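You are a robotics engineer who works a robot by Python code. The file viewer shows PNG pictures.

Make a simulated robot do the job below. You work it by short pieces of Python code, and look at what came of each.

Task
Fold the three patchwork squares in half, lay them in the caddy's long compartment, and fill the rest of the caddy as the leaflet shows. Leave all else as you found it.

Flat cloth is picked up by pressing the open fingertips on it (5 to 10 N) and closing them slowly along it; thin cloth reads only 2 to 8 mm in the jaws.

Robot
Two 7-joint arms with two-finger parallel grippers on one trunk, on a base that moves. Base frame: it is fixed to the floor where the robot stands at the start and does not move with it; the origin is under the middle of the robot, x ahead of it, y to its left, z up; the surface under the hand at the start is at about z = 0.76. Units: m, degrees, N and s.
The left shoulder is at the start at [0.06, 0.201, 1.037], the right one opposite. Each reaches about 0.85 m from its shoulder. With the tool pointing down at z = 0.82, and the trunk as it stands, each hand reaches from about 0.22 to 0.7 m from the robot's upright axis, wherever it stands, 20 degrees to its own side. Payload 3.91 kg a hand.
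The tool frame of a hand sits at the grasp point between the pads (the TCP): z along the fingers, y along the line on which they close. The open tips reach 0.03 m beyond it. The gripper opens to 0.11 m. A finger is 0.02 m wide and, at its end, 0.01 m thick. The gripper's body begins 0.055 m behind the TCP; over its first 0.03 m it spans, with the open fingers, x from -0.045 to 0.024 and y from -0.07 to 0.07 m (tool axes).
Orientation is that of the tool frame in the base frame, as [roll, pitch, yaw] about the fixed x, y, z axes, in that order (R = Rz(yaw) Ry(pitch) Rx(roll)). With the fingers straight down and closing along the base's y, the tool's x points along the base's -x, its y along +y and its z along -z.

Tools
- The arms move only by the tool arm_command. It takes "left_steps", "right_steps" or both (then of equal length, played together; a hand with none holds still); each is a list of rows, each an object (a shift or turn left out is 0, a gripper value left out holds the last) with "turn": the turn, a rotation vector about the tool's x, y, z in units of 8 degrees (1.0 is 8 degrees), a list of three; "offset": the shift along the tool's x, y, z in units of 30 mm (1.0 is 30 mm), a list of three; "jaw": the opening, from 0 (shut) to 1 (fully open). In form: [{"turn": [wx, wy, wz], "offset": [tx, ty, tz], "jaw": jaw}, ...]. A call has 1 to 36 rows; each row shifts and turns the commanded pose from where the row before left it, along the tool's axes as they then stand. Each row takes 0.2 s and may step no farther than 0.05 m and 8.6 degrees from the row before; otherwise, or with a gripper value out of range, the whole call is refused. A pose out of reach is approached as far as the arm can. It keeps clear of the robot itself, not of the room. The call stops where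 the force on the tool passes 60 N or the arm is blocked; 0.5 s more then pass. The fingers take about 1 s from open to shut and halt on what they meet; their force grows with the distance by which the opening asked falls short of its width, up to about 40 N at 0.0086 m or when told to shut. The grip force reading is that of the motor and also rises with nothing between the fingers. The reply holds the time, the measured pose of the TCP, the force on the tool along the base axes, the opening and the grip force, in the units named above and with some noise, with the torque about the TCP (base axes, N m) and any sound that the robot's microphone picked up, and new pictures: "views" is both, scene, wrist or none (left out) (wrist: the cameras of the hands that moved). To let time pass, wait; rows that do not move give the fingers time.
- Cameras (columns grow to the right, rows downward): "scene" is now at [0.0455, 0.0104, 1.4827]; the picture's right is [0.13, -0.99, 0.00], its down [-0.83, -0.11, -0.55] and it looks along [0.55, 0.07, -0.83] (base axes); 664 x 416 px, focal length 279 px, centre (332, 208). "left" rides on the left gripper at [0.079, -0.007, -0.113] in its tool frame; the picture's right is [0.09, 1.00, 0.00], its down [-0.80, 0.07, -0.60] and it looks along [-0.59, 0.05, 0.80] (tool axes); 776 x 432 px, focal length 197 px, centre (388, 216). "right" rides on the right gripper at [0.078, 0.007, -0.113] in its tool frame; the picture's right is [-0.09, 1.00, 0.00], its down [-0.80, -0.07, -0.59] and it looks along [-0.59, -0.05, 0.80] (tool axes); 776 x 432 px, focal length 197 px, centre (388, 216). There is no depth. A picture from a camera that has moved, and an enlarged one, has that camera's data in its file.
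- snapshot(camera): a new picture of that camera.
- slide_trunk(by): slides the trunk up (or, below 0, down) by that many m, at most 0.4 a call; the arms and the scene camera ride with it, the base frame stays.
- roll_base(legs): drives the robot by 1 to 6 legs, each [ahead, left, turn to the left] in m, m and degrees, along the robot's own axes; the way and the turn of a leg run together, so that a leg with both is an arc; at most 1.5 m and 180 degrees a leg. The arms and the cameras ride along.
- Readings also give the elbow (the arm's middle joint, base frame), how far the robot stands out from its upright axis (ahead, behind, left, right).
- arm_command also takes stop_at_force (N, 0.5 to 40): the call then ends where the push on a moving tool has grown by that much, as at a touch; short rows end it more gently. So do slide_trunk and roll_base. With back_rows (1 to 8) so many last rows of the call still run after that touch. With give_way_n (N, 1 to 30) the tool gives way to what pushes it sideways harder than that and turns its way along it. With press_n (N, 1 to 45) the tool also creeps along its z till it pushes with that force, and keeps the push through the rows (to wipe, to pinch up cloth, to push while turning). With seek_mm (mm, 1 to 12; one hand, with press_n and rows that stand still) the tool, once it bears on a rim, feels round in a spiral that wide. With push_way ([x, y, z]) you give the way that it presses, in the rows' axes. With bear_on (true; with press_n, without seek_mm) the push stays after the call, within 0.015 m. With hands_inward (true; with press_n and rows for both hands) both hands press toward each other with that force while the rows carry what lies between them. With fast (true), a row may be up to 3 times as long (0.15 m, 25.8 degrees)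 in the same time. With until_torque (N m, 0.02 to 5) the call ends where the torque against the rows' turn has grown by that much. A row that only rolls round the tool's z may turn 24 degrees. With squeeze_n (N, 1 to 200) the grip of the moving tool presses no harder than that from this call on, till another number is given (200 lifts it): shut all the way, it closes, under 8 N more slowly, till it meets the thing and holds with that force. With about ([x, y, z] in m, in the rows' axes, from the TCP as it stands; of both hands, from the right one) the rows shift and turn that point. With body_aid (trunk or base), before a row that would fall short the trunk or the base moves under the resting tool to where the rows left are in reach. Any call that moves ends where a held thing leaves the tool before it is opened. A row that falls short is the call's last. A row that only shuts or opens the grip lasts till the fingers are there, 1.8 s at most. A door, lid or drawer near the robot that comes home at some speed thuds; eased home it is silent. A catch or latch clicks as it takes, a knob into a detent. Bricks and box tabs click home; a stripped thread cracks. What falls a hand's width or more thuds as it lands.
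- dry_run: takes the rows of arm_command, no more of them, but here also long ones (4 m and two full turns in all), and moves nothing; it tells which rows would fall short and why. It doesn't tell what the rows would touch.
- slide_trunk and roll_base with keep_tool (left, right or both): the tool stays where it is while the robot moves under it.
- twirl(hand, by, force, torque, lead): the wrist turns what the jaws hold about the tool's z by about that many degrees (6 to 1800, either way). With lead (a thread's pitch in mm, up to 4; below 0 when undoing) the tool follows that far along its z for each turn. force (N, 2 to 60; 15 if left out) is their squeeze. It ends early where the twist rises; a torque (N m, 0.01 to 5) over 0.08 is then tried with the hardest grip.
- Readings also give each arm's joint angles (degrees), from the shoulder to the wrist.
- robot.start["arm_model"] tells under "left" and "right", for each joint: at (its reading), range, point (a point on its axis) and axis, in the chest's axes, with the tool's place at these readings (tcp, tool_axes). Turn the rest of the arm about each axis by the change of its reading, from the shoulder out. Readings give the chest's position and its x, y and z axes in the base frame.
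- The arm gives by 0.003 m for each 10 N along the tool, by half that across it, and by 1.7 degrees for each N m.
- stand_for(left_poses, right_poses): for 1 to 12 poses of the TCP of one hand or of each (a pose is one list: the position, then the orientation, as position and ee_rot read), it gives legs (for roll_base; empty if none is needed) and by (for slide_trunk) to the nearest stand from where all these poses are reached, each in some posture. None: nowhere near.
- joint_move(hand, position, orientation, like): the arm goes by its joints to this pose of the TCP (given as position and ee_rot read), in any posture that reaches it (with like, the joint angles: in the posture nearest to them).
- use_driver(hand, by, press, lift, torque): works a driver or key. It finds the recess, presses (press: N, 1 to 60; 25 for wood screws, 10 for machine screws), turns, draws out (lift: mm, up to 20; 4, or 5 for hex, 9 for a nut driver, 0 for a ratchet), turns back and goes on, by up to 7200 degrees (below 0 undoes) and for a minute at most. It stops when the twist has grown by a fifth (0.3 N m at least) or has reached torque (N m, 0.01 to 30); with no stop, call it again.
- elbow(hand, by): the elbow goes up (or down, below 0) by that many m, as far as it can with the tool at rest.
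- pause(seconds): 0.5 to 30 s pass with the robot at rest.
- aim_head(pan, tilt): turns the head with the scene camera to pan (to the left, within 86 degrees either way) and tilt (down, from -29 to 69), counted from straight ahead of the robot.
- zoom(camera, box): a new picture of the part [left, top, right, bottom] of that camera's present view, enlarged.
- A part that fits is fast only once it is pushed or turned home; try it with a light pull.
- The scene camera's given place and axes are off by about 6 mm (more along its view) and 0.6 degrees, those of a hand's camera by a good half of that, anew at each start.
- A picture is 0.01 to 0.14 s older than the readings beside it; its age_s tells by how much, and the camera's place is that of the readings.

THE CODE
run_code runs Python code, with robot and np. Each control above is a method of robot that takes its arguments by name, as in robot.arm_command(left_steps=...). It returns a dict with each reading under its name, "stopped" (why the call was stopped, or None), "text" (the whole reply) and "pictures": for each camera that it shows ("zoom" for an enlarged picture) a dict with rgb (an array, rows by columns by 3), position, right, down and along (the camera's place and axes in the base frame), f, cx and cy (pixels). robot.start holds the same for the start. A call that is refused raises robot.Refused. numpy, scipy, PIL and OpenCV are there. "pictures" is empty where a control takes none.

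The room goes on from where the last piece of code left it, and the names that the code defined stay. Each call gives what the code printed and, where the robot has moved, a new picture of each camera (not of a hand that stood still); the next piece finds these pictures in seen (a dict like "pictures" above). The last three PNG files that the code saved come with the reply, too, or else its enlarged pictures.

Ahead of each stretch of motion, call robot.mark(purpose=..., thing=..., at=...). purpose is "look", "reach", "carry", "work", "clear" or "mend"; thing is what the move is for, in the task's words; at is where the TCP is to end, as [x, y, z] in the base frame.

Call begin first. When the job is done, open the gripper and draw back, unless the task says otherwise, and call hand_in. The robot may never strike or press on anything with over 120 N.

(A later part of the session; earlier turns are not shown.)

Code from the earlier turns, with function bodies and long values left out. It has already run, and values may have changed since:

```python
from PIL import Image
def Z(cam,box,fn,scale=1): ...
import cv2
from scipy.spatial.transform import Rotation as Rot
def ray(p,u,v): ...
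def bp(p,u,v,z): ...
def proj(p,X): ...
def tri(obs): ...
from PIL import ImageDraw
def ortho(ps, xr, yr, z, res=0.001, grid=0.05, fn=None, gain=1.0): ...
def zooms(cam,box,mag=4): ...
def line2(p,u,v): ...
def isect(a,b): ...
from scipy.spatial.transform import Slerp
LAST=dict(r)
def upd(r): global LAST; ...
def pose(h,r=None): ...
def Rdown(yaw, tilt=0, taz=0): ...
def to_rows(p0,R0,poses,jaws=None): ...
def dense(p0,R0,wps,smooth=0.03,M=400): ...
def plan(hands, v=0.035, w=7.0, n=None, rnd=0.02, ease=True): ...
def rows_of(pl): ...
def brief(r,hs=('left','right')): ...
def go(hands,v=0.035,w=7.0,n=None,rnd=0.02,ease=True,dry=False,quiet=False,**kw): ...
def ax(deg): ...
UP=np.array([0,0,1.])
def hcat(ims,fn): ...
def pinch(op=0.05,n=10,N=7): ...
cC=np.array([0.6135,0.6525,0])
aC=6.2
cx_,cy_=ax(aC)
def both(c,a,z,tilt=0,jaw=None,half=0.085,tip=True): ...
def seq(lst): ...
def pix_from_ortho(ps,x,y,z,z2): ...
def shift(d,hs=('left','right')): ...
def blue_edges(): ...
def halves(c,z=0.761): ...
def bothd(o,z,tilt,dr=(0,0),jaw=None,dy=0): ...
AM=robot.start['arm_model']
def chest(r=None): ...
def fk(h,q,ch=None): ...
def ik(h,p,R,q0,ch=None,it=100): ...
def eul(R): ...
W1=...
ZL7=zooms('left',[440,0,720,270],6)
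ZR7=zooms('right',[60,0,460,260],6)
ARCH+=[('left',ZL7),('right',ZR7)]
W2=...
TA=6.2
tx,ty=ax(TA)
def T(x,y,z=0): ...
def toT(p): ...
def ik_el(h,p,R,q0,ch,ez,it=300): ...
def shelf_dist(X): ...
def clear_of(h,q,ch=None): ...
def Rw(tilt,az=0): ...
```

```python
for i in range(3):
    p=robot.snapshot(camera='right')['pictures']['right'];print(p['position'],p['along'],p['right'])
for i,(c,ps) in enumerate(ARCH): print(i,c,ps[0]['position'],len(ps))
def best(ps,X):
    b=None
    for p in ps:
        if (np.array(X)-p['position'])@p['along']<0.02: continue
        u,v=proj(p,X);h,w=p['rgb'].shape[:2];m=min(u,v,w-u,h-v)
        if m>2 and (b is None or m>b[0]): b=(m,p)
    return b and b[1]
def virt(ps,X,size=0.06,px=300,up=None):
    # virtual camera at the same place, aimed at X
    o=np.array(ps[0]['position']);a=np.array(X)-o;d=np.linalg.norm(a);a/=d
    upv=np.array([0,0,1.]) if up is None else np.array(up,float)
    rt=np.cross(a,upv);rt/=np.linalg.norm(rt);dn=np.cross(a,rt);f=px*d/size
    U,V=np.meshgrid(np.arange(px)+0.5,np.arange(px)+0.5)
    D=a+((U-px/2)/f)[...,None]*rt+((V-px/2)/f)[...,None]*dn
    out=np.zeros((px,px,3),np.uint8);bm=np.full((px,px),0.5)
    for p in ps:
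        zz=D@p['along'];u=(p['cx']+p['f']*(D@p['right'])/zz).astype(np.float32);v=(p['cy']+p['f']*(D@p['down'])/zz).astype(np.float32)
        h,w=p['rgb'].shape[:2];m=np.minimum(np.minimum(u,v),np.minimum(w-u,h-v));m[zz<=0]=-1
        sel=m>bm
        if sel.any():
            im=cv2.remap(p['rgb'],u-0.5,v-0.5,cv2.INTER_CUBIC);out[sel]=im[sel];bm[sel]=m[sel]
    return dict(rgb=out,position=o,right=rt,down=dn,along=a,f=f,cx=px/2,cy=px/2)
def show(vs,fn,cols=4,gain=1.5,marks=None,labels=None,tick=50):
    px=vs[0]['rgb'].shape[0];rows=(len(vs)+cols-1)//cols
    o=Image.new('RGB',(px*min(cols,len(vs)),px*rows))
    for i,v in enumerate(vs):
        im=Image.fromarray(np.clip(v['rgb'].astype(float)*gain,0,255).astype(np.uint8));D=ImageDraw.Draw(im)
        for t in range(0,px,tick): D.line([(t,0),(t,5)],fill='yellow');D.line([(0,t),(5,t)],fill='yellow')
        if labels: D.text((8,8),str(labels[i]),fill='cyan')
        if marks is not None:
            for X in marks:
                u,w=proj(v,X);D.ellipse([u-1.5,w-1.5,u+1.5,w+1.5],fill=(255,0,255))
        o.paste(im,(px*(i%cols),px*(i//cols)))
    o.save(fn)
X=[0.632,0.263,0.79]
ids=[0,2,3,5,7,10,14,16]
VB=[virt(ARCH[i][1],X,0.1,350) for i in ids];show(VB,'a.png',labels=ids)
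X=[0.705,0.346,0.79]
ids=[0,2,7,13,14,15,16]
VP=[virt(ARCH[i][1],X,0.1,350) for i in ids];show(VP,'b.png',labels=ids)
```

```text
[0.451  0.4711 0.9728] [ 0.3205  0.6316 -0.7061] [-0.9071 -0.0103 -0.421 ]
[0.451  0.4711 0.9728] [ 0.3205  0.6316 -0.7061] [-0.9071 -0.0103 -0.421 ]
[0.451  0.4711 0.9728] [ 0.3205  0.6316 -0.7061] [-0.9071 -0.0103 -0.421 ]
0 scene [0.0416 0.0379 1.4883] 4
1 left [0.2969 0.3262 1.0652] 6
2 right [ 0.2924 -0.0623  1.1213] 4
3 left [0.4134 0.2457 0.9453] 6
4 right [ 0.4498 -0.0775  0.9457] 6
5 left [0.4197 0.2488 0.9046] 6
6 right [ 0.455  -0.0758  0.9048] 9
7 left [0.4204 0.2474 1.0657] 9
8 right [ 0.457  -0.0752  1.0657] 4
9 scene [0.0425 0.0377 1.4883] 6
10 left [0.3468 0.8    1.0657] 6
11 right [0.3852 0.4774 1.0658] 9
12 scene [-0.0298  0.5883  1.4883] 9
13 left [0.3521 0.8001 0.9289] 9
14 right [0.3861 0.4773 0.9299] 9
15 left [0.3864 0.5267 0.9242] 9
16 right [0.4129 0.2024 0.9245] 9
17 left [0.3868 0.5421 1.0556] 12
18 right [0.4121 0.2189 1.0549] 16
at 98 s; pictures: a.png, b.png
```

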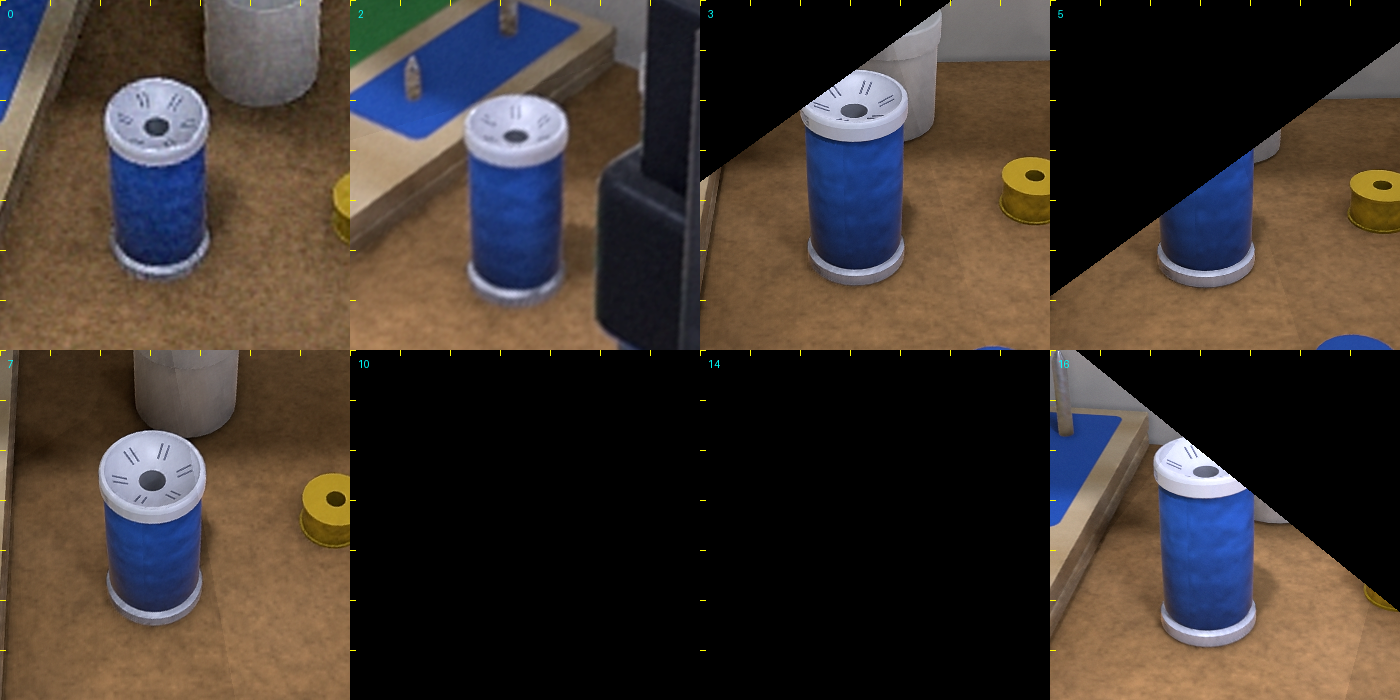

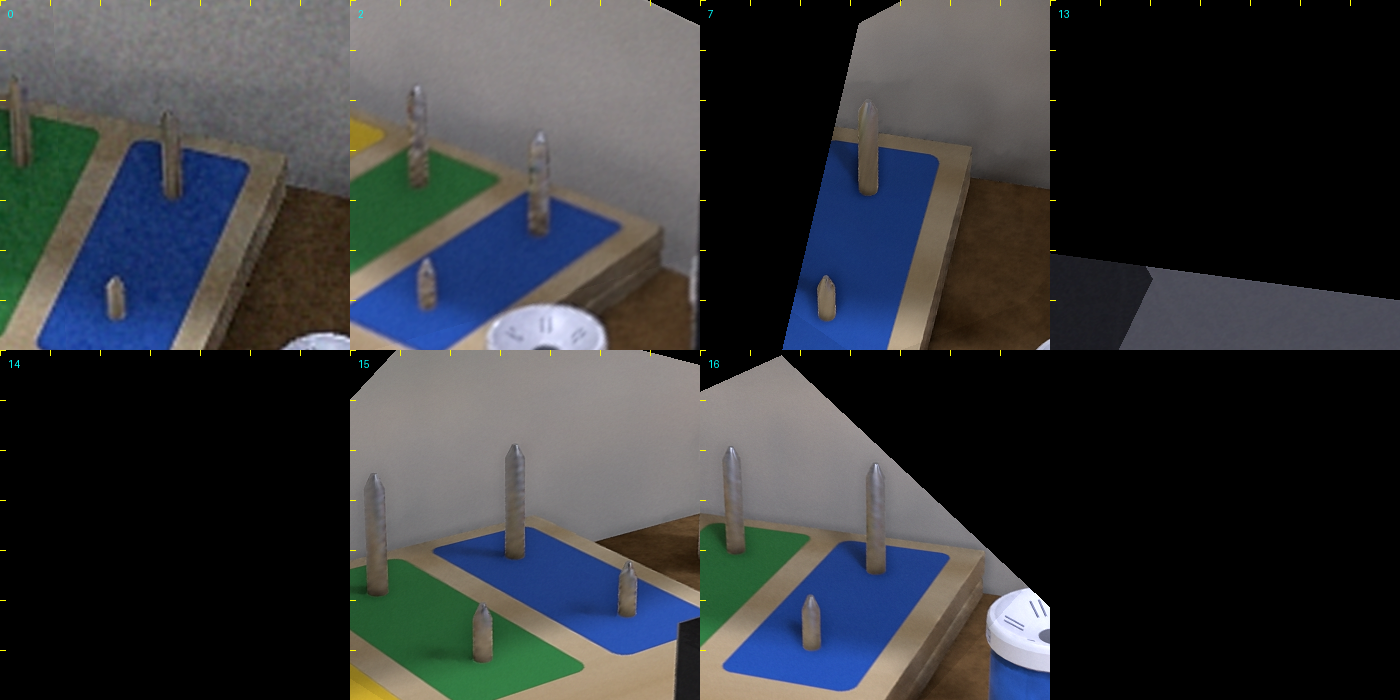

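```python
print('tall tip',tri([(VP[5],165,94),(VP[6],176,113)]),'base',tri([(VP[5],165,204),(VP[6],176,220)]))
print('short tip',tri([(VP[5],278,211),(VP[6],111,245)]),'base',tri([(VP[5],278,262),(VP[6],112,296)]))
print('tall tip',tri([(VP[2],168,101),(VP[1],190,131),(VP[0],169,112)]))
print('spool top',tri([(VB[4],152,119),(VB[2],154,96),(VB[1],166,121),(VB[0],157,113)]))
# bottom ring centre / top ring centre in view 7
b=bp(VB[4],154,241,0.7615);print('bottom',b)
for z in (0.808,0.812,0.816): print(z,bp(VB[4],152,119,z),bp(VB[2],154,96,z))
print('pegs z',bp(VP[5],165,204,0.777),bp(VP[6],176,220,0.777))
VV=[virt(ARCH[i][1],X,0.1,350) for i,X in [(7,[0.622,0.085,0.78]),(6,[0.622,0.085,0.78]),(18,[0.71,0.267,0.785]),(7,[0.71,0.267,0.785]),(16,[0.572,0.226,0.767]),(5,[0.572,0.226,0.767]),(15,[0.355,0.221,0.77]),(18,[0.355,0.221,0.77])]]
VV[6]=virt(ARCH[1][1],[0.355,0.221,0.77],0.1,350)
show(VV,'a.png')
for tl in (50,55):
  for bT,cz,ez in [((0.06,0.26),1.037,1.10),((0.06,0.26),0.92,1.03),((0.06,0.26),0.92,1.12)]:
    ch=(T(*bT,cz),np.eye(3));print(tl,bT,cz,ez);q=[20,60,50,80,-60,45,-140]
    for nm,t in [('blueS',(0.64,0.195,0.815)),('yelS',(0.703,-0.025,0.815)),('redpeg',(0.72,0.405,0.87)),('bluepeg',(0.72,0.268,0.87)),('redS hi',(0.725,0.027,0.87))]:
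        q,e=ik_el('right',T(*t),Rw(tl),q,ch,ez);print('  ',nm,q.round(0),round(e,4),toT(fk('right',q,ch)[2][3]).round(2),round(clear_of('right',q,ch),3))
```

```text
tall tip (array([0.708 , 0.3468, 0.8106]), [0.0028, 0.0028]) base (array([0.7081, 0.3468, 0.7774]), [0.0027, 0.0027])
short tip (array([0.6587, 0.3408, 0.7915]), [0.0023, 0.0023]) base (array([0.6583, 0.3406, 0.7772]), [0.0023, 0.0023])
tall tip (array([0.7232, 0.3558, 0.7962]), [0.0035, 0.0028, 0.0008])
spool top (array([0.6356, 0.2691, 0.8094]), [0.0006, 0.0037, 0.0045, 0.0007])
bottom [0.6283 0.2691 0.7615]
0.808 [0.6372 0.2698 0.808 ] [0.6452 0.2701 0.808 ]
0.812 [0.6339 0.2694 0.812 ] [0.6385 0.2694 0.812 ]
0.816 [0.6305 0.2691 0.816 ] [0.6317 0.2687 0.816 ]
pegs z [0.7156 0.3434 0.777 ] [0.7029 0.3447 0.777 ]
50 (0.06, 0.26) 1.037 1.1
   blueS [  10.   75.   41.   99. -141.   60.  -75.] 0.0 [ 0.41 -0.07  1.1 ] 0.074
   yelS [  35.   67.   43.   89. -137.   31.  -98.] 0.0 [ 0.33 -0.19  1.1 ] 0.063
   redpeg [ -25.   88.   38.   51. -113.   55.  -95.] 0.0 [0.41 0.15 1.1 ] 0.009
   bluepeg [  -2.   79.   47.   75. -127.   57.  -93.] 0.0 [0.43 0.01 1.1 ] 0.007
   redS hi [  30.   68.   53.   87. -127.   41. -109.] 0.0 [ 0.34 -0.17  1.1 ] 0.013
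50 (0.06, 0.26) 0.92 1.03
   blueS [  12.   65.   57.  101. -126.   65.  -90.] 0.0 [ 0.38 -0.09  1.03] 0.097
   yelS [  37.   58.   57.   91. -114.   39. -119.] 0.0 [ 0.3  -0.2   1.03] 0.075
   redpeg [ -26.   79.   46.   50. -107.   63. -107.] 0.0 [0.4  0.14 1.03] 0.02
   bluepeg [  -3.   71.   57.   74. -116.   64. -106.] 0.0 [ 0.41 -0.    1.03] 0.02
   redS hi [  30.   60.   64.   85. -110.   49. -124.] 0.0 [ 0.33 -0.17  1.03] 0.02
50 (0.06, 0.26) 0.92 1.12
   blueS [  -4.   52.   31.  101. -118.   48.  -77.] 0.0 [ 0.36 -0.03  1.12] 0.087
   yelS [  18.   45.   23.   91. -109.   19. -103.] 0.0 [ 0.31 -0.12  1.12] 0.062
   redpeg [ -50.   73.  -15.   50.  -47.   39. -114.] 0.0003 [0.33 0.23 1.1 ] 0.016
   bluepeg [ -61.   71.  -57.   74.   33.   18. -172.] 0.0118 [0.27 0.26 1.12] 0.016
   redS hi [ -46.   68.  -75.   85.   98.   35. -172.] 0.4044 [0.33 0.19 1.12] 0.011
55 (0.06, 0.26) 1.037 1.1
   blueS [   9.   75.   38.  101. -149.   62.  -68.] 0.0 [ 0.41 -0.06  1.1 ] 0.08
   yelS [  35.   67.   40.   91. -152.   31.  -84.] 0.0 [ 0.33 -0.19  1.1 ] 0.076
   redpeg [ -25.   88.   36.   54. -120.   55.  -87.] 0.0 [0.41 0.15 1.1 ] 0.022
   bluepeg [  -2.   79.   45.   78. -134.   57.  -86.] 0.0 [0.43 0.01 1.1 ] 0.02
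   redS hi [  31.   68.   51.   89. -138.   40.  -99.] 0.0 [ 0.34 -0.17  1.1 ] 0.028
55 (0.06, 0.26) 0.92 1.03
   blueS [  12.   66.   54.  104. -133.   66.  -84.] 0.0 [ 0.38 -0.09  1.03] 0.108
   yelS [  38.   58.   55.   93. -126.   36. -109.] 0.0 [ 0.29 -0.2   1.03] 0.091
   redpeg [ -26.   79.   45.   54. -114.   62. -100.] 0.0 [0.41 0.13 1.03] 0.035
   bluepeg [  -2.   71.   56.   77. -123.   63. -100.] 0.0 [ 0.41 -0.01  1.03] 0.035
   redS hi [  31.   59.   63.   88. -118.   46. -117.] 0.0 [ 0.32 -0.17  1.03] 0.036
55 (0.06, 0.26) 0.92 1.12
   blueS [  -4.   53.   29.  104. -127.   50.  -68.] 0.0 [ 0.36 -0.03  1.12] 0.098
   yelS [  18.   45.   22.   94. -135.   19.  -77.] 0.0 [ 0.31 -0.12  1.12] 0.076
   redpeg [ -50.   72.  -15.   54.  -59.   36. -102.] 0.0002 [0.32 0.23 1.1 ] 0.031
   bluepeg [ -62.   71.  -56.   77.   33.   10. -172.] 0.0089 [0.27 0.26 1.12] 0.032
   redS hi [ -22.   44.  -25.   88.   -9.   -3. -172.] 0.0164 [0.31 0.03 1.18] 0.02
at 98 s; pictures: a.png
```

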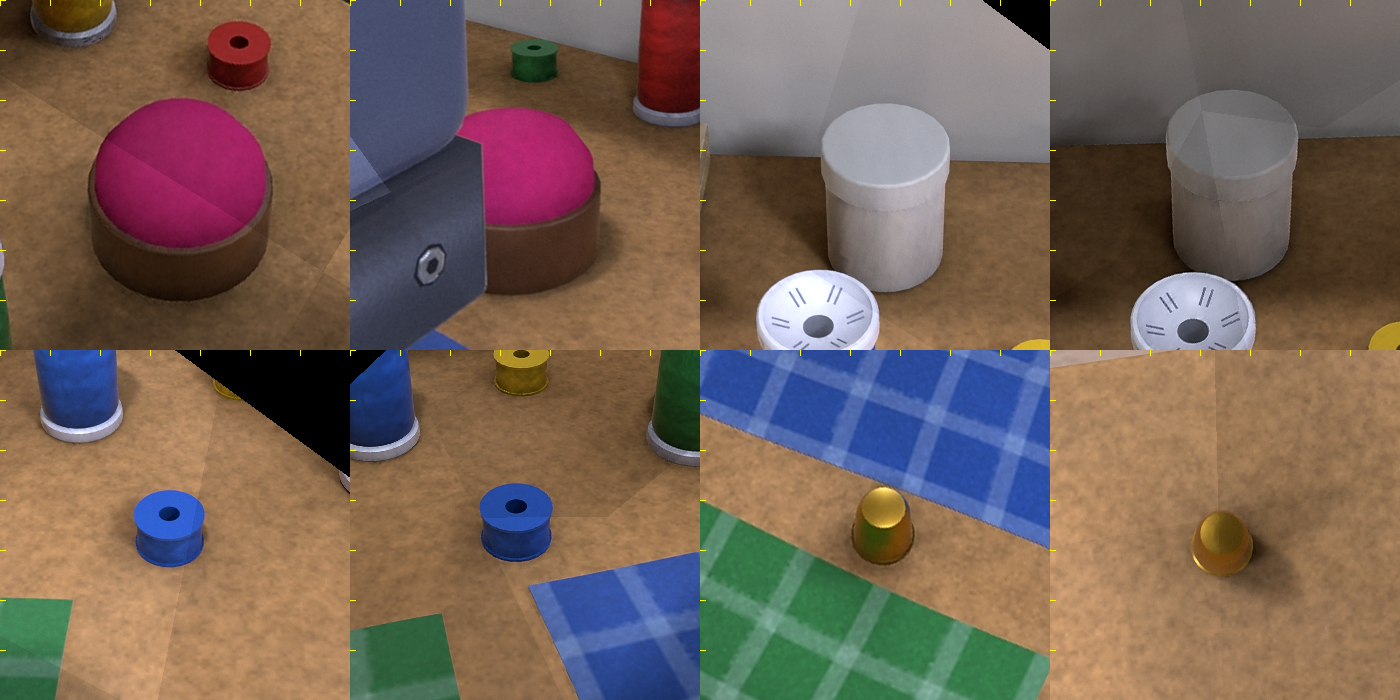

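```python
bT=T(0.06,0.26);b0=np.array(LAST['robot x, y, heading'][:2]+[0]);SH=bT-b0+UP*(-0.115);print(SH)
TL=53
Lpark=T(0.47,0.59,0.86);RLpark=Rdown(71,40,-19)
Rready=T(0.545,0.195,0.885)
qr,e=ik_el('right',Rready-SH,Rw(TL),[10,65,65,115,-130,75,-80],chest(),1.03+0.115);print(qr,e)
q0=np.array(LAST['right_joint angles'])
for s in np.linspace(0,1,7):
    q=q0+s*(qr-q0);p,R,pts,_=fk('right',q);print(toT(p+R.apply([0,0,0.03])).round(3),'cam',toT(p+R.apply([0.079,0,-0.113])).round(3),'wr',toT(pts[5]).round(3),'el',toT(pts[3]).round(3),round(clear_of('right',q),3))
ql,e=ik('left',Lpark-SH,RLpark,LAST['left_joint angles']);print(ql,e,fk('left',ql)[2][3])
r=go({'left':[(Lpark-SH,RLpark)]},dry=True)
```

```text
[ 0.1055 -0.2879 -0.115 ]
[  17.6884   63.9756   76.0717  119.8428 -123.9953   86.7019  -87.5186] 1.8023054795127398e-09
[0.565 0.498 0.847] cam [0.505 0.418 0.976] wr [0.465 0.497 1.06 ] el [0.274 0.364 1.268] 0.095
[0.512 0.502 0.815] cam [0.492 0.434 0.962] wr [0.438 0.512 1.037] el [0.291 0.337 1.25 ] 0.121
[0.478 0.507 0.808] cam [0.484 0.457 0.963] wr [0.41  0.524 1.032] el [0.302 0.308 1.23 ] 0.134
[0.464 0.512 0.822] cam [0.476 0.481 0.982] wr [0.382 0.53  1.041] el [0.31  0.277 1.21 ] 0.139
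[0.467 0.516 0.855] cam [0.465 0.5   1.018] wr [0.356 0.528 1.062] el [0.312 0.246 1.189] 0.139
[0.48  0.512 0.91 ] cam [0.451 0.506 1.07 ] wr [0.332 0.515 1.091] el [0.309 0.213 1.167] 0.141
[0.495 0.493 0.982] cam [0.429 0.493 1.131] wr [0.308 0.493 1.123] el [0.301 0.181 1.145] 0.147
[ 125.8294   26.3442  100.5543  125.1501  -23.5505   25.8226 -130.3553] 1.144996475404107e-06 [-0.101   0.9696  1.2806]
every row is in reach
at 98 s; pictures: scene
```

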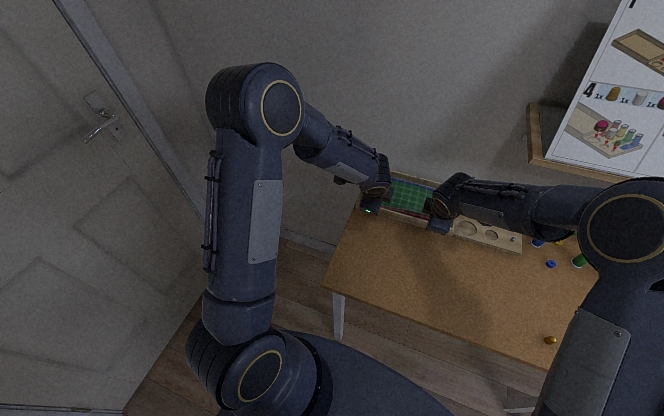

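```python
def simpath(h,poses,q=None,ch=None):
    q=np.array(q if q is not None else LAST[h+'_joint angles'],float);out=[];p0,R0=fk(h,q,ch)[:2]
    for p,R in poses:
        sl=Slerp([0,1],Rot.concatenate([R0,R]))
        for s in (0.25,0.5,0.75,1): q,e=ik(h,p0+s*(p-p0),sl(s),q,ch,it=20)
        out.append(q.copy());p0,R0=p,R
    return np.array(out)
for Lp,RL in [(T(0.47,0.59,0.86),Rdown(71,40,-19)),(T(0.50,0.60,0.86),Rdown(61,25,-29)),(T(0.50,0.60,0.86),Rdown(56,20,-34)),(T(0.50,0.60,0.86),Rdown(71,30,-40))]:
    pl_=plan({'left':[(Lp-SH,RL)]})['left'][0];Q=simpath('left',pl_);print(Q[-1].round(0),'min q6',Q[:,5].min().round(0),fk('left',Q[-1])[2][3].round(2))
    cam=dict(position=Lp+RL.apply([0.079,-0.007,-0.113]),right=RL.apply([0.09,1,0]),down=RL.apply([-0.8,0.07,-0.6]),along=RL.apply([-0.59,0.05,0.8]),f=197,cx=388,cy=216)
    print('   ',[proj(cam,T(*t)).round(0) for t in [(0.738,0.268,0.86),(0.738,0.405,0.86),(0.738,0.268,0.78),(0.62,0.27,0.8),(0.62,0.39,0.8)]])
```

```text
[ 127.   23.  100.  125.  -15.   25. -138.] min q6 9.0 [-0.09  0.96  1.29]
    [array([508., 221.]), array([525., 177.]), array([476., 205.]), array([453., 240.]), array([453., 208.])]
[  73.    8.   44.  111.   -1.   41. -153.] min q6 22.0 [0.   0.91 1.34]
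    [array([570., 232.]), array([591., 183.]), array([530., 208.]), array([493., 248.]), array([488., 217.])]
[  65.   10.   39.  108.   -8.   46. -150.] min q6 24.0 [0.01 0.92 1.33]
    [array([609., 229.]), array([632., 173.]), array([561., 202.]), array([517., 246.]), array([508., 213.])]
[  86.   14.   57.  108.    1.   45. -146.] min q6 21.0 [-0.01  0.94  1.32]
    [array([524., 235.]), array([551., 197.]), array([495., 209.]), array([459., 242.]), array([461., 215.])]
at 98 s; pictures: none, as the robot has not moved
```

```python
Lpark=T(0.49,0.60,0.86);RLpark=Rdown(61,33,-29)
for ez in (1.2,1.25,1.3):
    ql,e=ik_el('left',Lpark-SH,RLpark,[20,35,30,105,-50,35,-70],chest(),ez);print(ez,ql.round(0),e,fk('left',ql)[2][3].round(2))
ql,e=ik_el('left',Lpark-SH,RLpark,[20,35,30,105,-50,35,-70],chest(),1.27)
q0=np.array(LAST['left_joint angles'])
for s in np.linspace(0,1,7):
    q=q0+s*(ql-q0);p,R,pts,_=fk('left',q);print(toT(p+R.apply([0,0,0.03])).round(3),'el',toT(pts[3]).round(3))
cam=dict(position=Lpark+RLpark.apply([0.079,-0.007,-0.113]),right=RLpark.apply([0.09,1,0]),down=RLpark.apply([-0.8,0.07,-0.6]),along=RLpark.apply([-0.59,0.05,0.8]),f=197,cx=388,cy=216)
print([proj(cam,T(*t)).round(0) for t in [(0.738,0.268,0.86),(0.738,0.405,0.86),(0.738,0.268,0.78),(0.62,0.27,0.8),(0.62,0.39,0.8)]])
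```

```text
1.2 [ 108.   42.   99.  115.  -49.   50. -116.] 4.476654226247884e-09 [-0.08  1.04  1.2 ]
1.25 [ 110.   32.   93.  115.  -34.   42. -128.] 2.153150452209939e-09 [-0.07  1.01  1.25]
1.3 [ 110.   20.   84.  115.  -12.   37. -147.] 2.654623424093506e-09 [-0.05  0.96  1.3 ]
[0.564 0.666 0.846] el [0.291 0.785 1.29 ]
[0.539 0.703 0.831] el [0.287 0.857 1.272]
[0.519 0.739 0.837] el [0.258 0.921 1.259]
[0.502 0.777 0.857] el [0.211 0.969 1.251]
[0.482 0.818 0.887] el [0.153 0.998 1.25 ]
[0.458 0.857 0.919] el [0.094 1.005 1.257]
[0.43  0.888 0.95 ] el [0.04  0.993 1.27 ]
[array([545., 213.]), array([562., 166.]), array([508., 194.]), array([478., 234.]), array([474., 204.])]
at 98 s; pictures: none, as the robot has not moved
```

```python
Lpark=T(0.47,0.575,0.865);RLpark=Rdown(66,14,-10)
pl_=plan({'left':[(Lpark-SH,RLpark)]})['left'][0];Q=simpath('left',pl_);print(Q[-1].round(0),'min q6',Q[:,5].min().round(0),fk('left',Q[-1])[2][3].round(2))
cam=dict(position=Lpark+RLpark.apply([0.079,-0.007,-0.113]),right=RLpark.apply([0.09,1,0]),down=RLpark.apply([-0.8,0.07,-0.6]),along=RLpark.apply([-0.59,0.05,0.8]),f=197,cx=388,cy=216)
print([proj(cam,T(*t)).round(0) for t in [(0.738,0.268,0.86),(0.738,0.405,0.86),(0.738,0.268,0.78),(0.62,0.27,0.8),(0.62,0.39,0.8),(0.66,0.19,0.8)]])
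Lpark=T(0.47,0.575,0.865);RLpark=Rdown(60,16,-10)
pl_=plan({'left':[(Lpark-SH,RLpark)]})['left'][0];Q=simpath('left',pl_);print(Q[-1].round(0),'min q6',Q[:,5].min().round(0),fk('left',Q[-1])[2][3].round(2))
cam=dict(position=Lpark+RLpark.apply([0.079,-0.007,-0.113]),right=RLpark.apply([0.09,1,0]),down=RLpark.apply([-0.8,0.07,-0.6]),along=RLpark.apply([-0.59,0.05,0.8]),f=197,cx=388,cy=216)
print([proj(cam,T(*t)).round(0) for t in [(0.738,0.268,0.86),(0.738,0.405,0.86),(0.738,0.268,0.78),(0.62,0.27,0.8),(0.62,0.39,0.8),(0.66,0.19,0.8)]])
```

```text
[  40.    2.   18.  117.  -16.   43. -128.] min q6 26.0 [-0.    0.87  1.35]
[array([622., 265.]), array([657., 200.]), array([572., 233.]), array([522., 270.]), array([520., 227.]), array([540., 281.])]
[  42.    1.   19.  118.  -14.   41. -137.] min q6 25.0 [-0.01  0.87  1.35]
[array([641., 242.]), array([670., 171.]), array([583., 214.]), array([535., 257.]), array([528., 213.]), array([556., 267.])]
at 98 s; pictures: none, as the robot has not moved
```

```python
robot.mark(purpose='clear',thing='green patchwork square',at=list(Lpark-SH))
r=go({'left':[(Lpark-SH,RLpark)]},v=0.04)
robot.mark(purpose='reach',thing='blue spool',at=list(Rready))
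r=upd(robot.joint_move(hand='right',position=[float(a) for a in Rready-SH],orientation=eul(Rw(TL)),like=[float(a) for a in qr]));brief(r,('right',))
r=upd(robot.slide_trunk(by=-0.115));brief(r)
```

```text
t 100.6 stopped: None base [-0.0739, 0.5528, 0.4] chest z 1.0375
  left [0.2995, 0.9108, 0.9804] [165.0, -5.3, 60.9] F [0.0, -0.3, -0.1] open 0.0176 grip 0.0 elb [-0.011, 0.87, 1.354] q [42.6, 0.7, 19.9, 117.8, -14.2, 41.0, -136.6]
   | left joints allow a turn about the tool's z of: [30.0, -310.0]
t 103.2 stopped: None base [-0.0739, 0.5529, 0.4] chest z 1.0368
  right [0.4153, 0.5413, 1.0008] [-179.7, -52.8, 6.0] F [0.0, -0.4, -0.2] open 0.0176 grip 0.0 elb [0.268, 0.215, 1.172] q [16.3, 59.2, 72.5, 119.8, -121.3, 82.4, -84.8]
t 105.2 stopped: None base [-0.0739, 0.5529, 0.4] chest z 0.9224
  left [0.2999, 0.9098, 0.866] [165.1, -5.4, 60.9] F [0.1, 0.0, 0.1] open 0.0176 grip 0.1 elb [-0.011, 0.871, 1.239] q [43.0, 0.7, 20.6, 117.7, -14.5, 41.2, -136.2]
  right [0.4152, 0.541, 0.886] [-179.7, -52.8, 5.8] F [-0.1, 0.2, -0.2] open 0.0176 grip 0.1 elb [0.268, 0.215, 1.057] q [16.3, 59.2, 72.5, 119.8, -121.2, 82.3, -84.7]
at 105 s; pictures: scene, right, left
```

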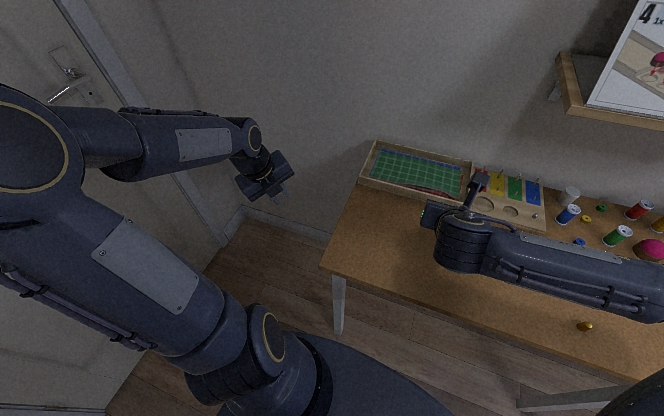

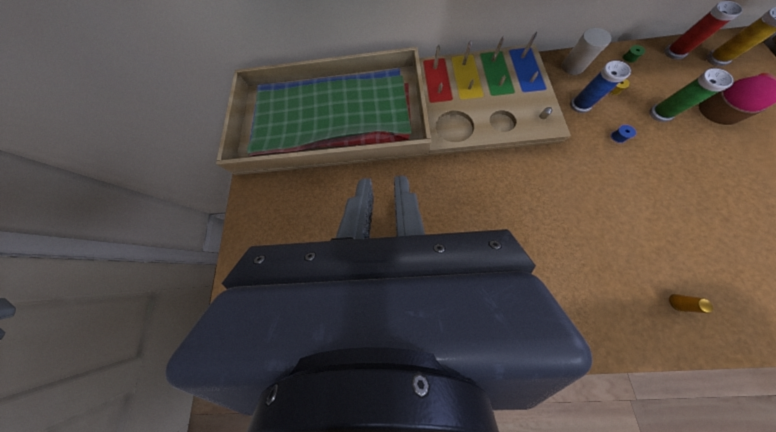

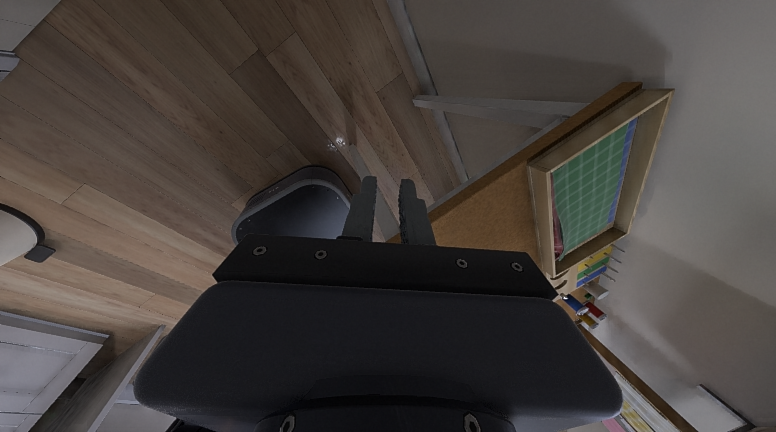

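```python
ZR8=zooms('right',[210,0,776,180],6);ARCH+=[('right',ZR8)]
Z('right',[215,40,445,175],'a.png',1.5)
Z('left',[520,80,690,290],'b.png',1.2)
robot.mark(purpose='reach',thing='blue spool',at=list(Rready))
hd=np.radians(LAST['robot x, y, heading'][2]);d=SH[:2]
leg=[float(d[0]*np.cos(hd)+d[1]*np.sin(hd)),float(-d[0]*np.sin(hd)+d[1]*np.cos(hd)),0];print(leg)
r=upd(robot.roll_base(legs=[leg]));brief(r)
r=upd(robot.aim_head(pan=-3,tilt=42))
```

```text
[0.10345646555254696, -0.2886700792265703, 0]
t 107.5 stopped: None base [0.0313, 0.2639, 0.3] chest z 0.9224
  left [0.4039, 0.6242, 0.8653] [165.1, -5.4, 60.9] F [-0.1, 0.0, -0.2] open 0.0176 grip 0.1 elb [0.094, 0.585, 1.239] q [43.0, 0.8, 20.5, 117.7, -14.5, 41.1, -136.2]
  right [0.519, 0.2552, 0.8855] [179.8, -52.9, 6.3] F [0.2, -0.4, 0.0] open 0.0176 grip 0.1 elb [0.373, -0.07, 1.058] q [16.0, 59.2, 72.2, 119.9, -121.3, 82.6, -84.7]
at 109 s; pictures: scene, right, left, a.png, b.png
```

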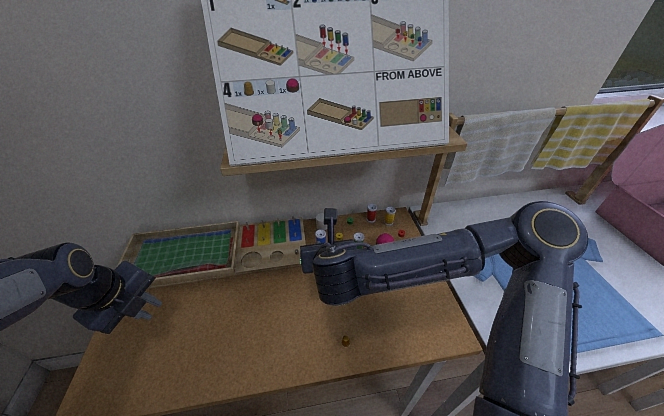

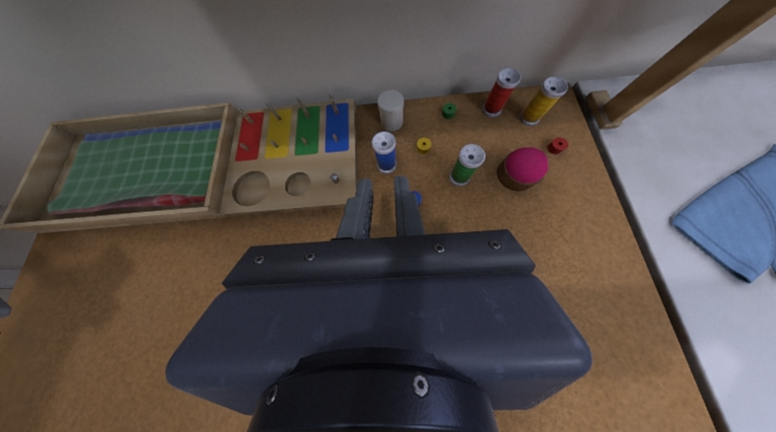

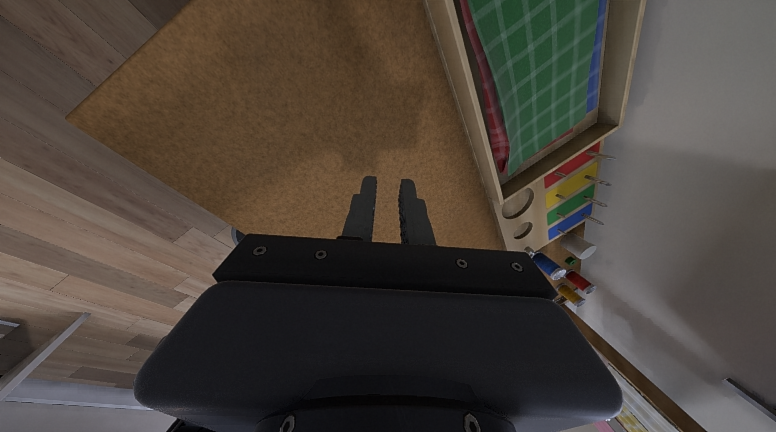

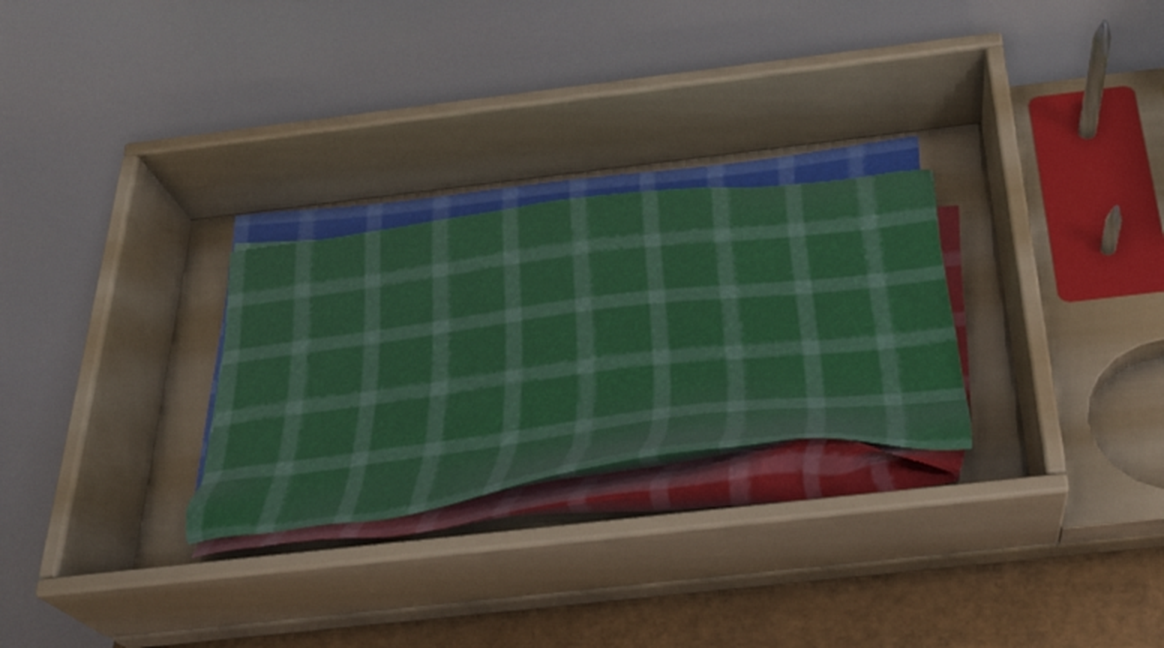

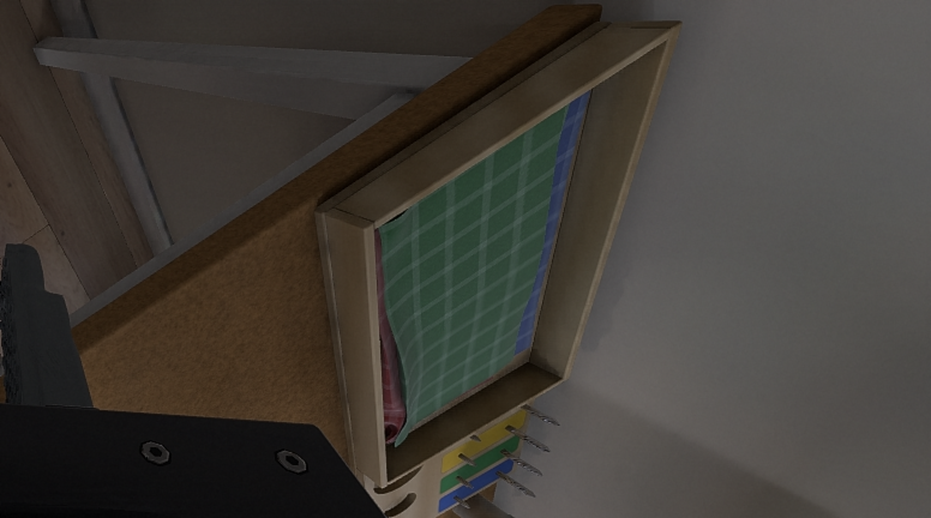

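```python
ZR9=zooms('right',[210,50,620,230],6);ZL9=zooms('left',[480,120,640,320],6);ZS3=zooms('scene',[200,90,480,290],5)
ARCH+=[('right',ZR9),('left',ZL9),('scene',ZS3)]
STAND=[0]*10+[1]*10+[2]*3
PT={'bB':[0.572,0.228,0.772],'yB':[0.660,0.215,0.772],'gB':[0.724,0.178,0.772],'rB':[0.663,0.027,0.772],
    'bS':[0.629,0.267,0.812],'gS':[0.616,0.164,0.812],'rS':[0.733,0.11,0.812],'yS':[0.716,0.055,0.812],
    'rP':[0.661,0.481,0.777],'yP':[0.666,0.435,0.777],'gP':[0.671,0.39,0.777],'bP':[0.676,0.344,0.777]}
def hole(ps,X,dia,size=0.04,px=240):
    v=virt(ps,X,size,px);im=v['rgb'].astype(float);g=cv2.GaussianBlur(im.max(2),(0,0),1.2)
    if (im.sum(2)==0).mean()>0.35: return None,v
    s=px/size;el=abs(v['along'][2]);A0=np.pi*(dia/2*s)**2*el;bestc=None
    for th in np.arange(10,200,4):
        n,lab,st,ce=cv2.connectedComponentsWithStats((g<th).astype(np.uint8))
        for k in range(1,n):
            a=st[k,4]
            if not 0.6*A0<a<1.5*A0: continue
            w,h=st[k,2],st[k,3]
            if abs(w/(dia*s)-1)>0.25 or abs(h/(dia*s*el)-1)>0.35 or a/(w*h)<0.68: continue
            m=(lab==k).astype(np.uint8);ring=cv2.dilate(m,np.ones((9,9)))-cv2.dilate(m,np.ones((3,3)));inn=cv2.erode(m,np.ones((3,3)))
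            edge=m-inn;gx=np.hypot(*np.gradient(g));sc=gx[edge>0].mean()/g[ring>0].mean()
            if g[ring>0].mean()<1.4*g[inn>0].mean(): continue
            if np.hypot(*(ce[k]-px/2))>0.014*s: continue
            if bestc is None or sc>bestc[0]: bestc=(sc,ce[k]+0.5)
    return (None if bestc is None else bestc[1]),v
def patch(ps,X,col):
    res=0.0003;X=np.array(X)
    im=np.array(ortho(ps,(X[0]-0.066,X[0]+0.066),(X[1]-0.036,X[1]+0.036),X[2],res,grid=None))
    hsv=cv2.cvtColor(cv2.GaussianBlur(im,(0,0),1),cv2.COLOR_RGB2HSV);H_,S_=hsv[...,0].astype(int),hsv[...,1]
    m={'r':((H_<7)|(H_>170))&(S_>140),'y':(H_>19)&(H_<33)&(S_>160),'g':(H_>50)&(H_<85)&(S_>100),'b':(H_>100)&(H_<125)&(S_>110)}[col].astype(np.uint8)
    m=cv2.morphologyEx(m,cv2.MORPH_OPEN,np.ones((5,5)))
    cs,_=cv2.findContours(m,cv2.RETR_EXTERNAL,cv2.CHAIN_APPROX_NONE);cs=[c for c in cs if cv2.contourArea(c)>3000]
    if not cs: return None
    hull=cv2.convexHull(np.vstack(cs));(cx,cy),(w,h),an=cv2.minAreaRect(hull);w,h=sorted([w*res,h*res]);M=cv2.moments(hull)
    fill=M['m00']*res*res/(w*h)
    return np.array([X[0]+0.066-M['m01']/M['m00']*res,X[1]+0.036-M['m10']/M['m00']*res,X[2]]),w,h,fill
OBS=[];crops=[]
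for i,(c,ps) in enumerate(ARCH):
    if c=='scene': continue
    got=[]
    for k,X in PT.items():
        if best(ps,X) is None: continue
        if k[1]=='P':
            o=patch(ps,X,k[0])
            if o and o[3]>0.93 and 0.031<o[1]<0.039 and 0.078<o[2]<0.094:
                d=o[0]-ps[0]['position'];OBS.append((i,k,d/np.linalg.norm(d)));got.append((k,round(o[1],4),round(o[2],4)))
        else:
            uv,v=hole(ps,X,0.0062 if k[1]=='B' else 0.0074)
            if uv is not None and abs(v['along'][2])>(0.35 if k[1]=='B' else 0.5):
                OBS.append((i,k,ray(v,*uv)[1]));got.append(k)
                vv=dict(v);im=v['rgb'].copy();cv2.circle(im,(int(uv[0]),int(uv[1])),2,(255,0,255),-1);vv['rgb']=cv2.resize(im,(120,120));crops.append((vv,f'{i}{k}'))
    print(i,c,got)
show([c[0] for c in crops],'a.png',cols=11,labels=[c[1] for c in crops])
```

```text
1 left ['bB']
2 right ['bB', 'bS', ('rP', 0.0346, 0.0857), ('yP', 0.0337, 0.0847), ('gP', 0.0335, 0.0844), ('bP', 0.0342, 0.0848)]
3 left ['bB', 'yB', 'gB', 'bS', 'gS']
4 right ['rB']
5 left ['bB', 'yB', 'gB']
6 right ['rB']
7 left ['bB', 'yB', 'gB', 'rB', 'bS', 'gS', 'rS', 'yS']
8 right ['yB', 'gB', 'rB', 'gS', 'rS', 'yS']
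10 left []
11 right [('rP', 0.0356, 0.0872)]
13 left []
14 right []
15 left [('yP', 0.0366, 0.0908), ('gP', 0.0363, 0.0906), ('bP', 0.0363, 0.0908)]
16 right ['bB', ('yP', 0.034, 0.0851), ('gP', 0.0341, 0.0851), ('bP', 0.0346, 0.0857)]
17 left [('rP', 0.0365, 0.0897), ('yP', 0.0363, 0.0894), ('gP', 0.0362, 0.0892), ('bP', 0.0361, 0.0893)]
18 right ['bB', 'yB', 'gB', 'bS', ('rP', 0.0351, 0.0867), ('yP', 0.035, 0.0865), ('gP', 0.035, 0.0863), ('bP', 0.0352, 0.0867)]
19 right ['bB', 'yB', 'gB', ('rP', 0.0356, 0.0876), ('yP', 0.0355, 0.0874), ('gP', 0.0352, 0.087), ('bP', 0.0355, 0.0875)]
20 right ['yB', 'gB', 'rB', 'bS', 'gS', 'rS', 'yS', ('rP', 0.0356, 0.0875), ('yP', 0.0354, 0.0872), ('gP', 0.0353, 0.0869), ('bP', 0.0354, 0.0872)]
21 left [('yP', 0.0361, 0.0901), ('gP', 0.0359, 0.0898), ('bP', 0.036, 0.0901)]
at 109 s; pictures: a.png
```

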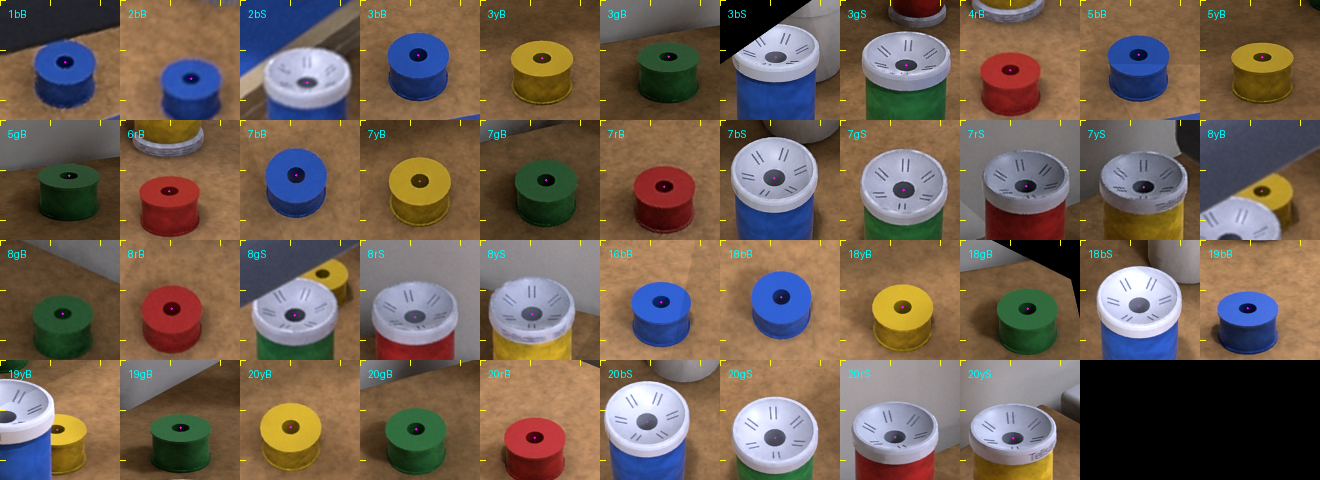

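```python
from scipy.optimize import least_squares
OBS=[o for o in OBS if (o[0],o[1])!=(19,'yB')]
def camM(p): 
    M=np.stack([p['right'],p['down'],p['along']],1);U,_,Vt=np.linalg.svd(M);return U@Vt
BASES={0:np.array([0,0,0.]),1:np.array([-0.074,0.553,0]),2:np.array([0.031,0.264,0])}
def apply_cal(i,c,x,vid):
    p=ARCH[i][1][0];M=camM(p);m=x['m'][c];o=p['position']+M@m[:3];Rc=M@Rot.from_rotvec(m[3:]).as_matrix()@M.T
    vv=x['v'][vid];o=o+vv[:3];Rc=Rot.from_rotvec(vv[3:]).as_matrix()@Rc
    s=x['s'][STAND[i]];Rz=Rot.from_rotvec([0,0,s[2]]).as_matrix();b=BASES[STAND[i]]
    return b+Rz@(o-b)+np.array([s[0],s[1],0]),Rz@Rc
def run_ba(OBS,PT,zpri,extra=None,verbose=True):
    views=sorted({o[0] for o in OBS});keys=[k for k in PT if any(o[1]==k for o in OBS)]
    def unpack(z):
        x={'m':{'left':z[0:6],'right':z[6:12]},'s':{0:z[12:15],1:z[15:18],2:np.zeros(3)}}
        n=18;x['v']=z[n:n+6*len(views)].reshape(-1,6);n+=6*len(views);x['p']=dict(zip(keys,z[n:].reshape(-1,3)));return x
    def res(z,raw=False):
        x=unpack(z);C={i:apply_cal(i,ARCH[i][0],x,j) for j,i in enumerate(views)};out=[];rr=[]
        for i,k,d in OBS:
            o,Rc=C[i];w=x['p'][k]-o;e=np.cross(Rc@d,w);rr.append(np.linalg.norm(e));out+=list(e/(0.0002+0.0006*np.linalg.norm(w)))
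        if raw: return rr
        for c in ('left','right'): out+=list(x['m'][c][:3]/0.003)+list(x['m'][c][3:]/np.radians(0.4))
        for s in (0,1): out+=list(x['s'][s]/np.array([0.003,0.003,0.004]))
        out+=list((x['v']/np.array([0.0005]*3+[np.radians(0.12)]*3)).ravel())
        for k in keys:
            if k[1:] in zpri: out.append((x['p'][k][2]-zpri[k[1:]][0])/zpri[k[1:]][1])
        for g in ('S','P'):
            zs=np.array([x['p'][k][2] for k in keys if k[1:]==g]);out+=list((zs-zs.mean())/0.0002)
        if extra: out+=extra(x)
        return np.array(out)
    z0=np.concatenate([np.zeros(18+6*len(views)),np.array([PT[k] for k in keys]).ravel()])
    sol=least_squares(res,z0,x_scale=0.001,loss='soft_l1',f_scale=2);x=unpack(sol.x)
    if verbose:
        cov=np.linalg.inv(sol.jac.T@sol.jac);sd=np.sqrt(np.diag(cov))
        for j,c in enumerate(('left','right')): print(c,x['m'][c][:3]*1000,np.degrees(x['m'][c][3:]),'sd',sd[6*j:6*j+3]*1000,np.degrees(sd[6*j+3:6*j+6]))
        print('stands',x['s']);print('res mm',np.round(np.array(res(sol.x,True))*1000,1));print('view dev',np.abs(x['v'][:,:3]).max()*1000,np.degrees(np.abs(x['v'][:,3:]).max()))
        for k in keys: print(k,x['p'][k],toT(x['p'][k]))
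    return x
CAL=run_ba(OBS,PT,{'B':(0.7718,0.0006)})
```

```text
left [0.5107 0.0002 2.812 ] [-0.0241 -0.1314 -0.325 ] sd [1.0634 1.0191 0.8131] [0.1484 0.1522 0.1457]
right [ 3.4061  1.1261 -3.4544] [-0.1859  0.0572  0.0374] sd [0.6977 0.6745 0.8276] [0.1063 0.0869 0.1163]
stands {0: array([-0.0001,  0.0006, -0.0004]), 1: array([-0.    , -0.0004,  0.0009]), 2: array([0., 0., 0.])}
res mm [0.1 0.2 0.1 0.  0.3 0.1 0.1 0.  0.  0.  0.  0.1 0.  0.  0.  0.  0.1 0.1
 0.  0.  0.  0.  0.  0.  0.  0.  0.  0.  0.1 0.  0.1 0.  0.2 0.2 0.4 0.1
 1.  0.4 0.3 0.  0.1 0.1 0.1 0.  0.  0.1 0.1 0.1 0.2 0.1 0.1 0.  0.1 0.1
 0.2 0.1 0.2 0.  0.1 0.1 0.  0.1 0.  0.1 0.1 0.2 0.1 0.1 0.  0.1 0.1]
view dev 0.11310416587295069 0.0669496623392365
bB [0.5718 0.2277 0.7717] [0.593  0.1647 0.7717]
yB [0.6563 0.2142 0.7718] [0.6756 0.1421 0.7718]
gB [0.7192 0.1758 0.7719] [0.734  0.0971 0.7719]
rB [0.657  0.0291 0.7719] [ 0.6563 -0.042   0.7719]
bS [0.6275 0.2676 0.8105] [0.6527 0.1983 0.8105]
gS [0.61   0.1638 0.8105] [0.6241 0.0969 0.8105]
rS [0.7262 0.1098 0.8105] [0.7338 0.0307 0.8105]
yS [0.7097 0.0566 0.8105] [ 0.7117 -0.0204  0.8105]
rP [0.6665 0.4806 0.7763] [0.7145 0.4059 0.7763]
yP [0.672  0.4353 0.7763] [0.7151 0.3602 0.7763]
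gP [0.6771 0.3903 0.7763] [0.7153 0.3149 0.7763]
bP [0.6825 0.3452 0.7763] [0.7158 0.2694 0.7763]
at 109 s; pictures: none, as the robot has not moved
```

```python
def cal(ps,c):
    if isinstance(ps,dict): return cal([ps],c)[0]
    m=CAL['m'][c];out=[]
    for p in ps:
        M=camM(p);M2=M@Rot.from_rotvec(m[3:]).as_matrix();q=dict(p);q['position']=p['position']+M@m[:3]
        q['right'],q['down'],q['along']=M2[:,0],M2[:,1],M2[:,2];out.append(q)
    return out
CA={i:cal(ps,c) for i,(c,ps) in enumerate(ARCH) if c!='scene'}
def orthoT(ps,xr,yr,z,res=0.0003,grid=0.01,fn=None,gain=1.5):
    Mt=np.stack([tx,ty,UP]);qs=[]
    for p in ps:
        q=dict(p)
        for k in ('position','right','down','along'): q[k]=Mt@p[k]
        qs.append(q)
    return ortho(qs,xr,yr,z,res,grid,fn,gain)
a=orthoT(CA[20],(0.58,0.79),(0.23,0.46),0.7763);b=orthoT(CA[19],(0.58,0.79),(0.23,0.46),0.7763)
hcat([a,b],'a.png')
pg={c:T(0.7155+0.025,y,0.81) for c,y in zip('rygb',(0.4059,0.3602,0.3149,0.2694))}
ids=[15,16,19,20]
VT=[virt(CA[i],T(0.715,0.292,0.793),0.11,660) for i in ids];show(VT,'b.png',cols=2,labels=ids)
```

```text
at 109 s; pictures: a.png, b.png
```

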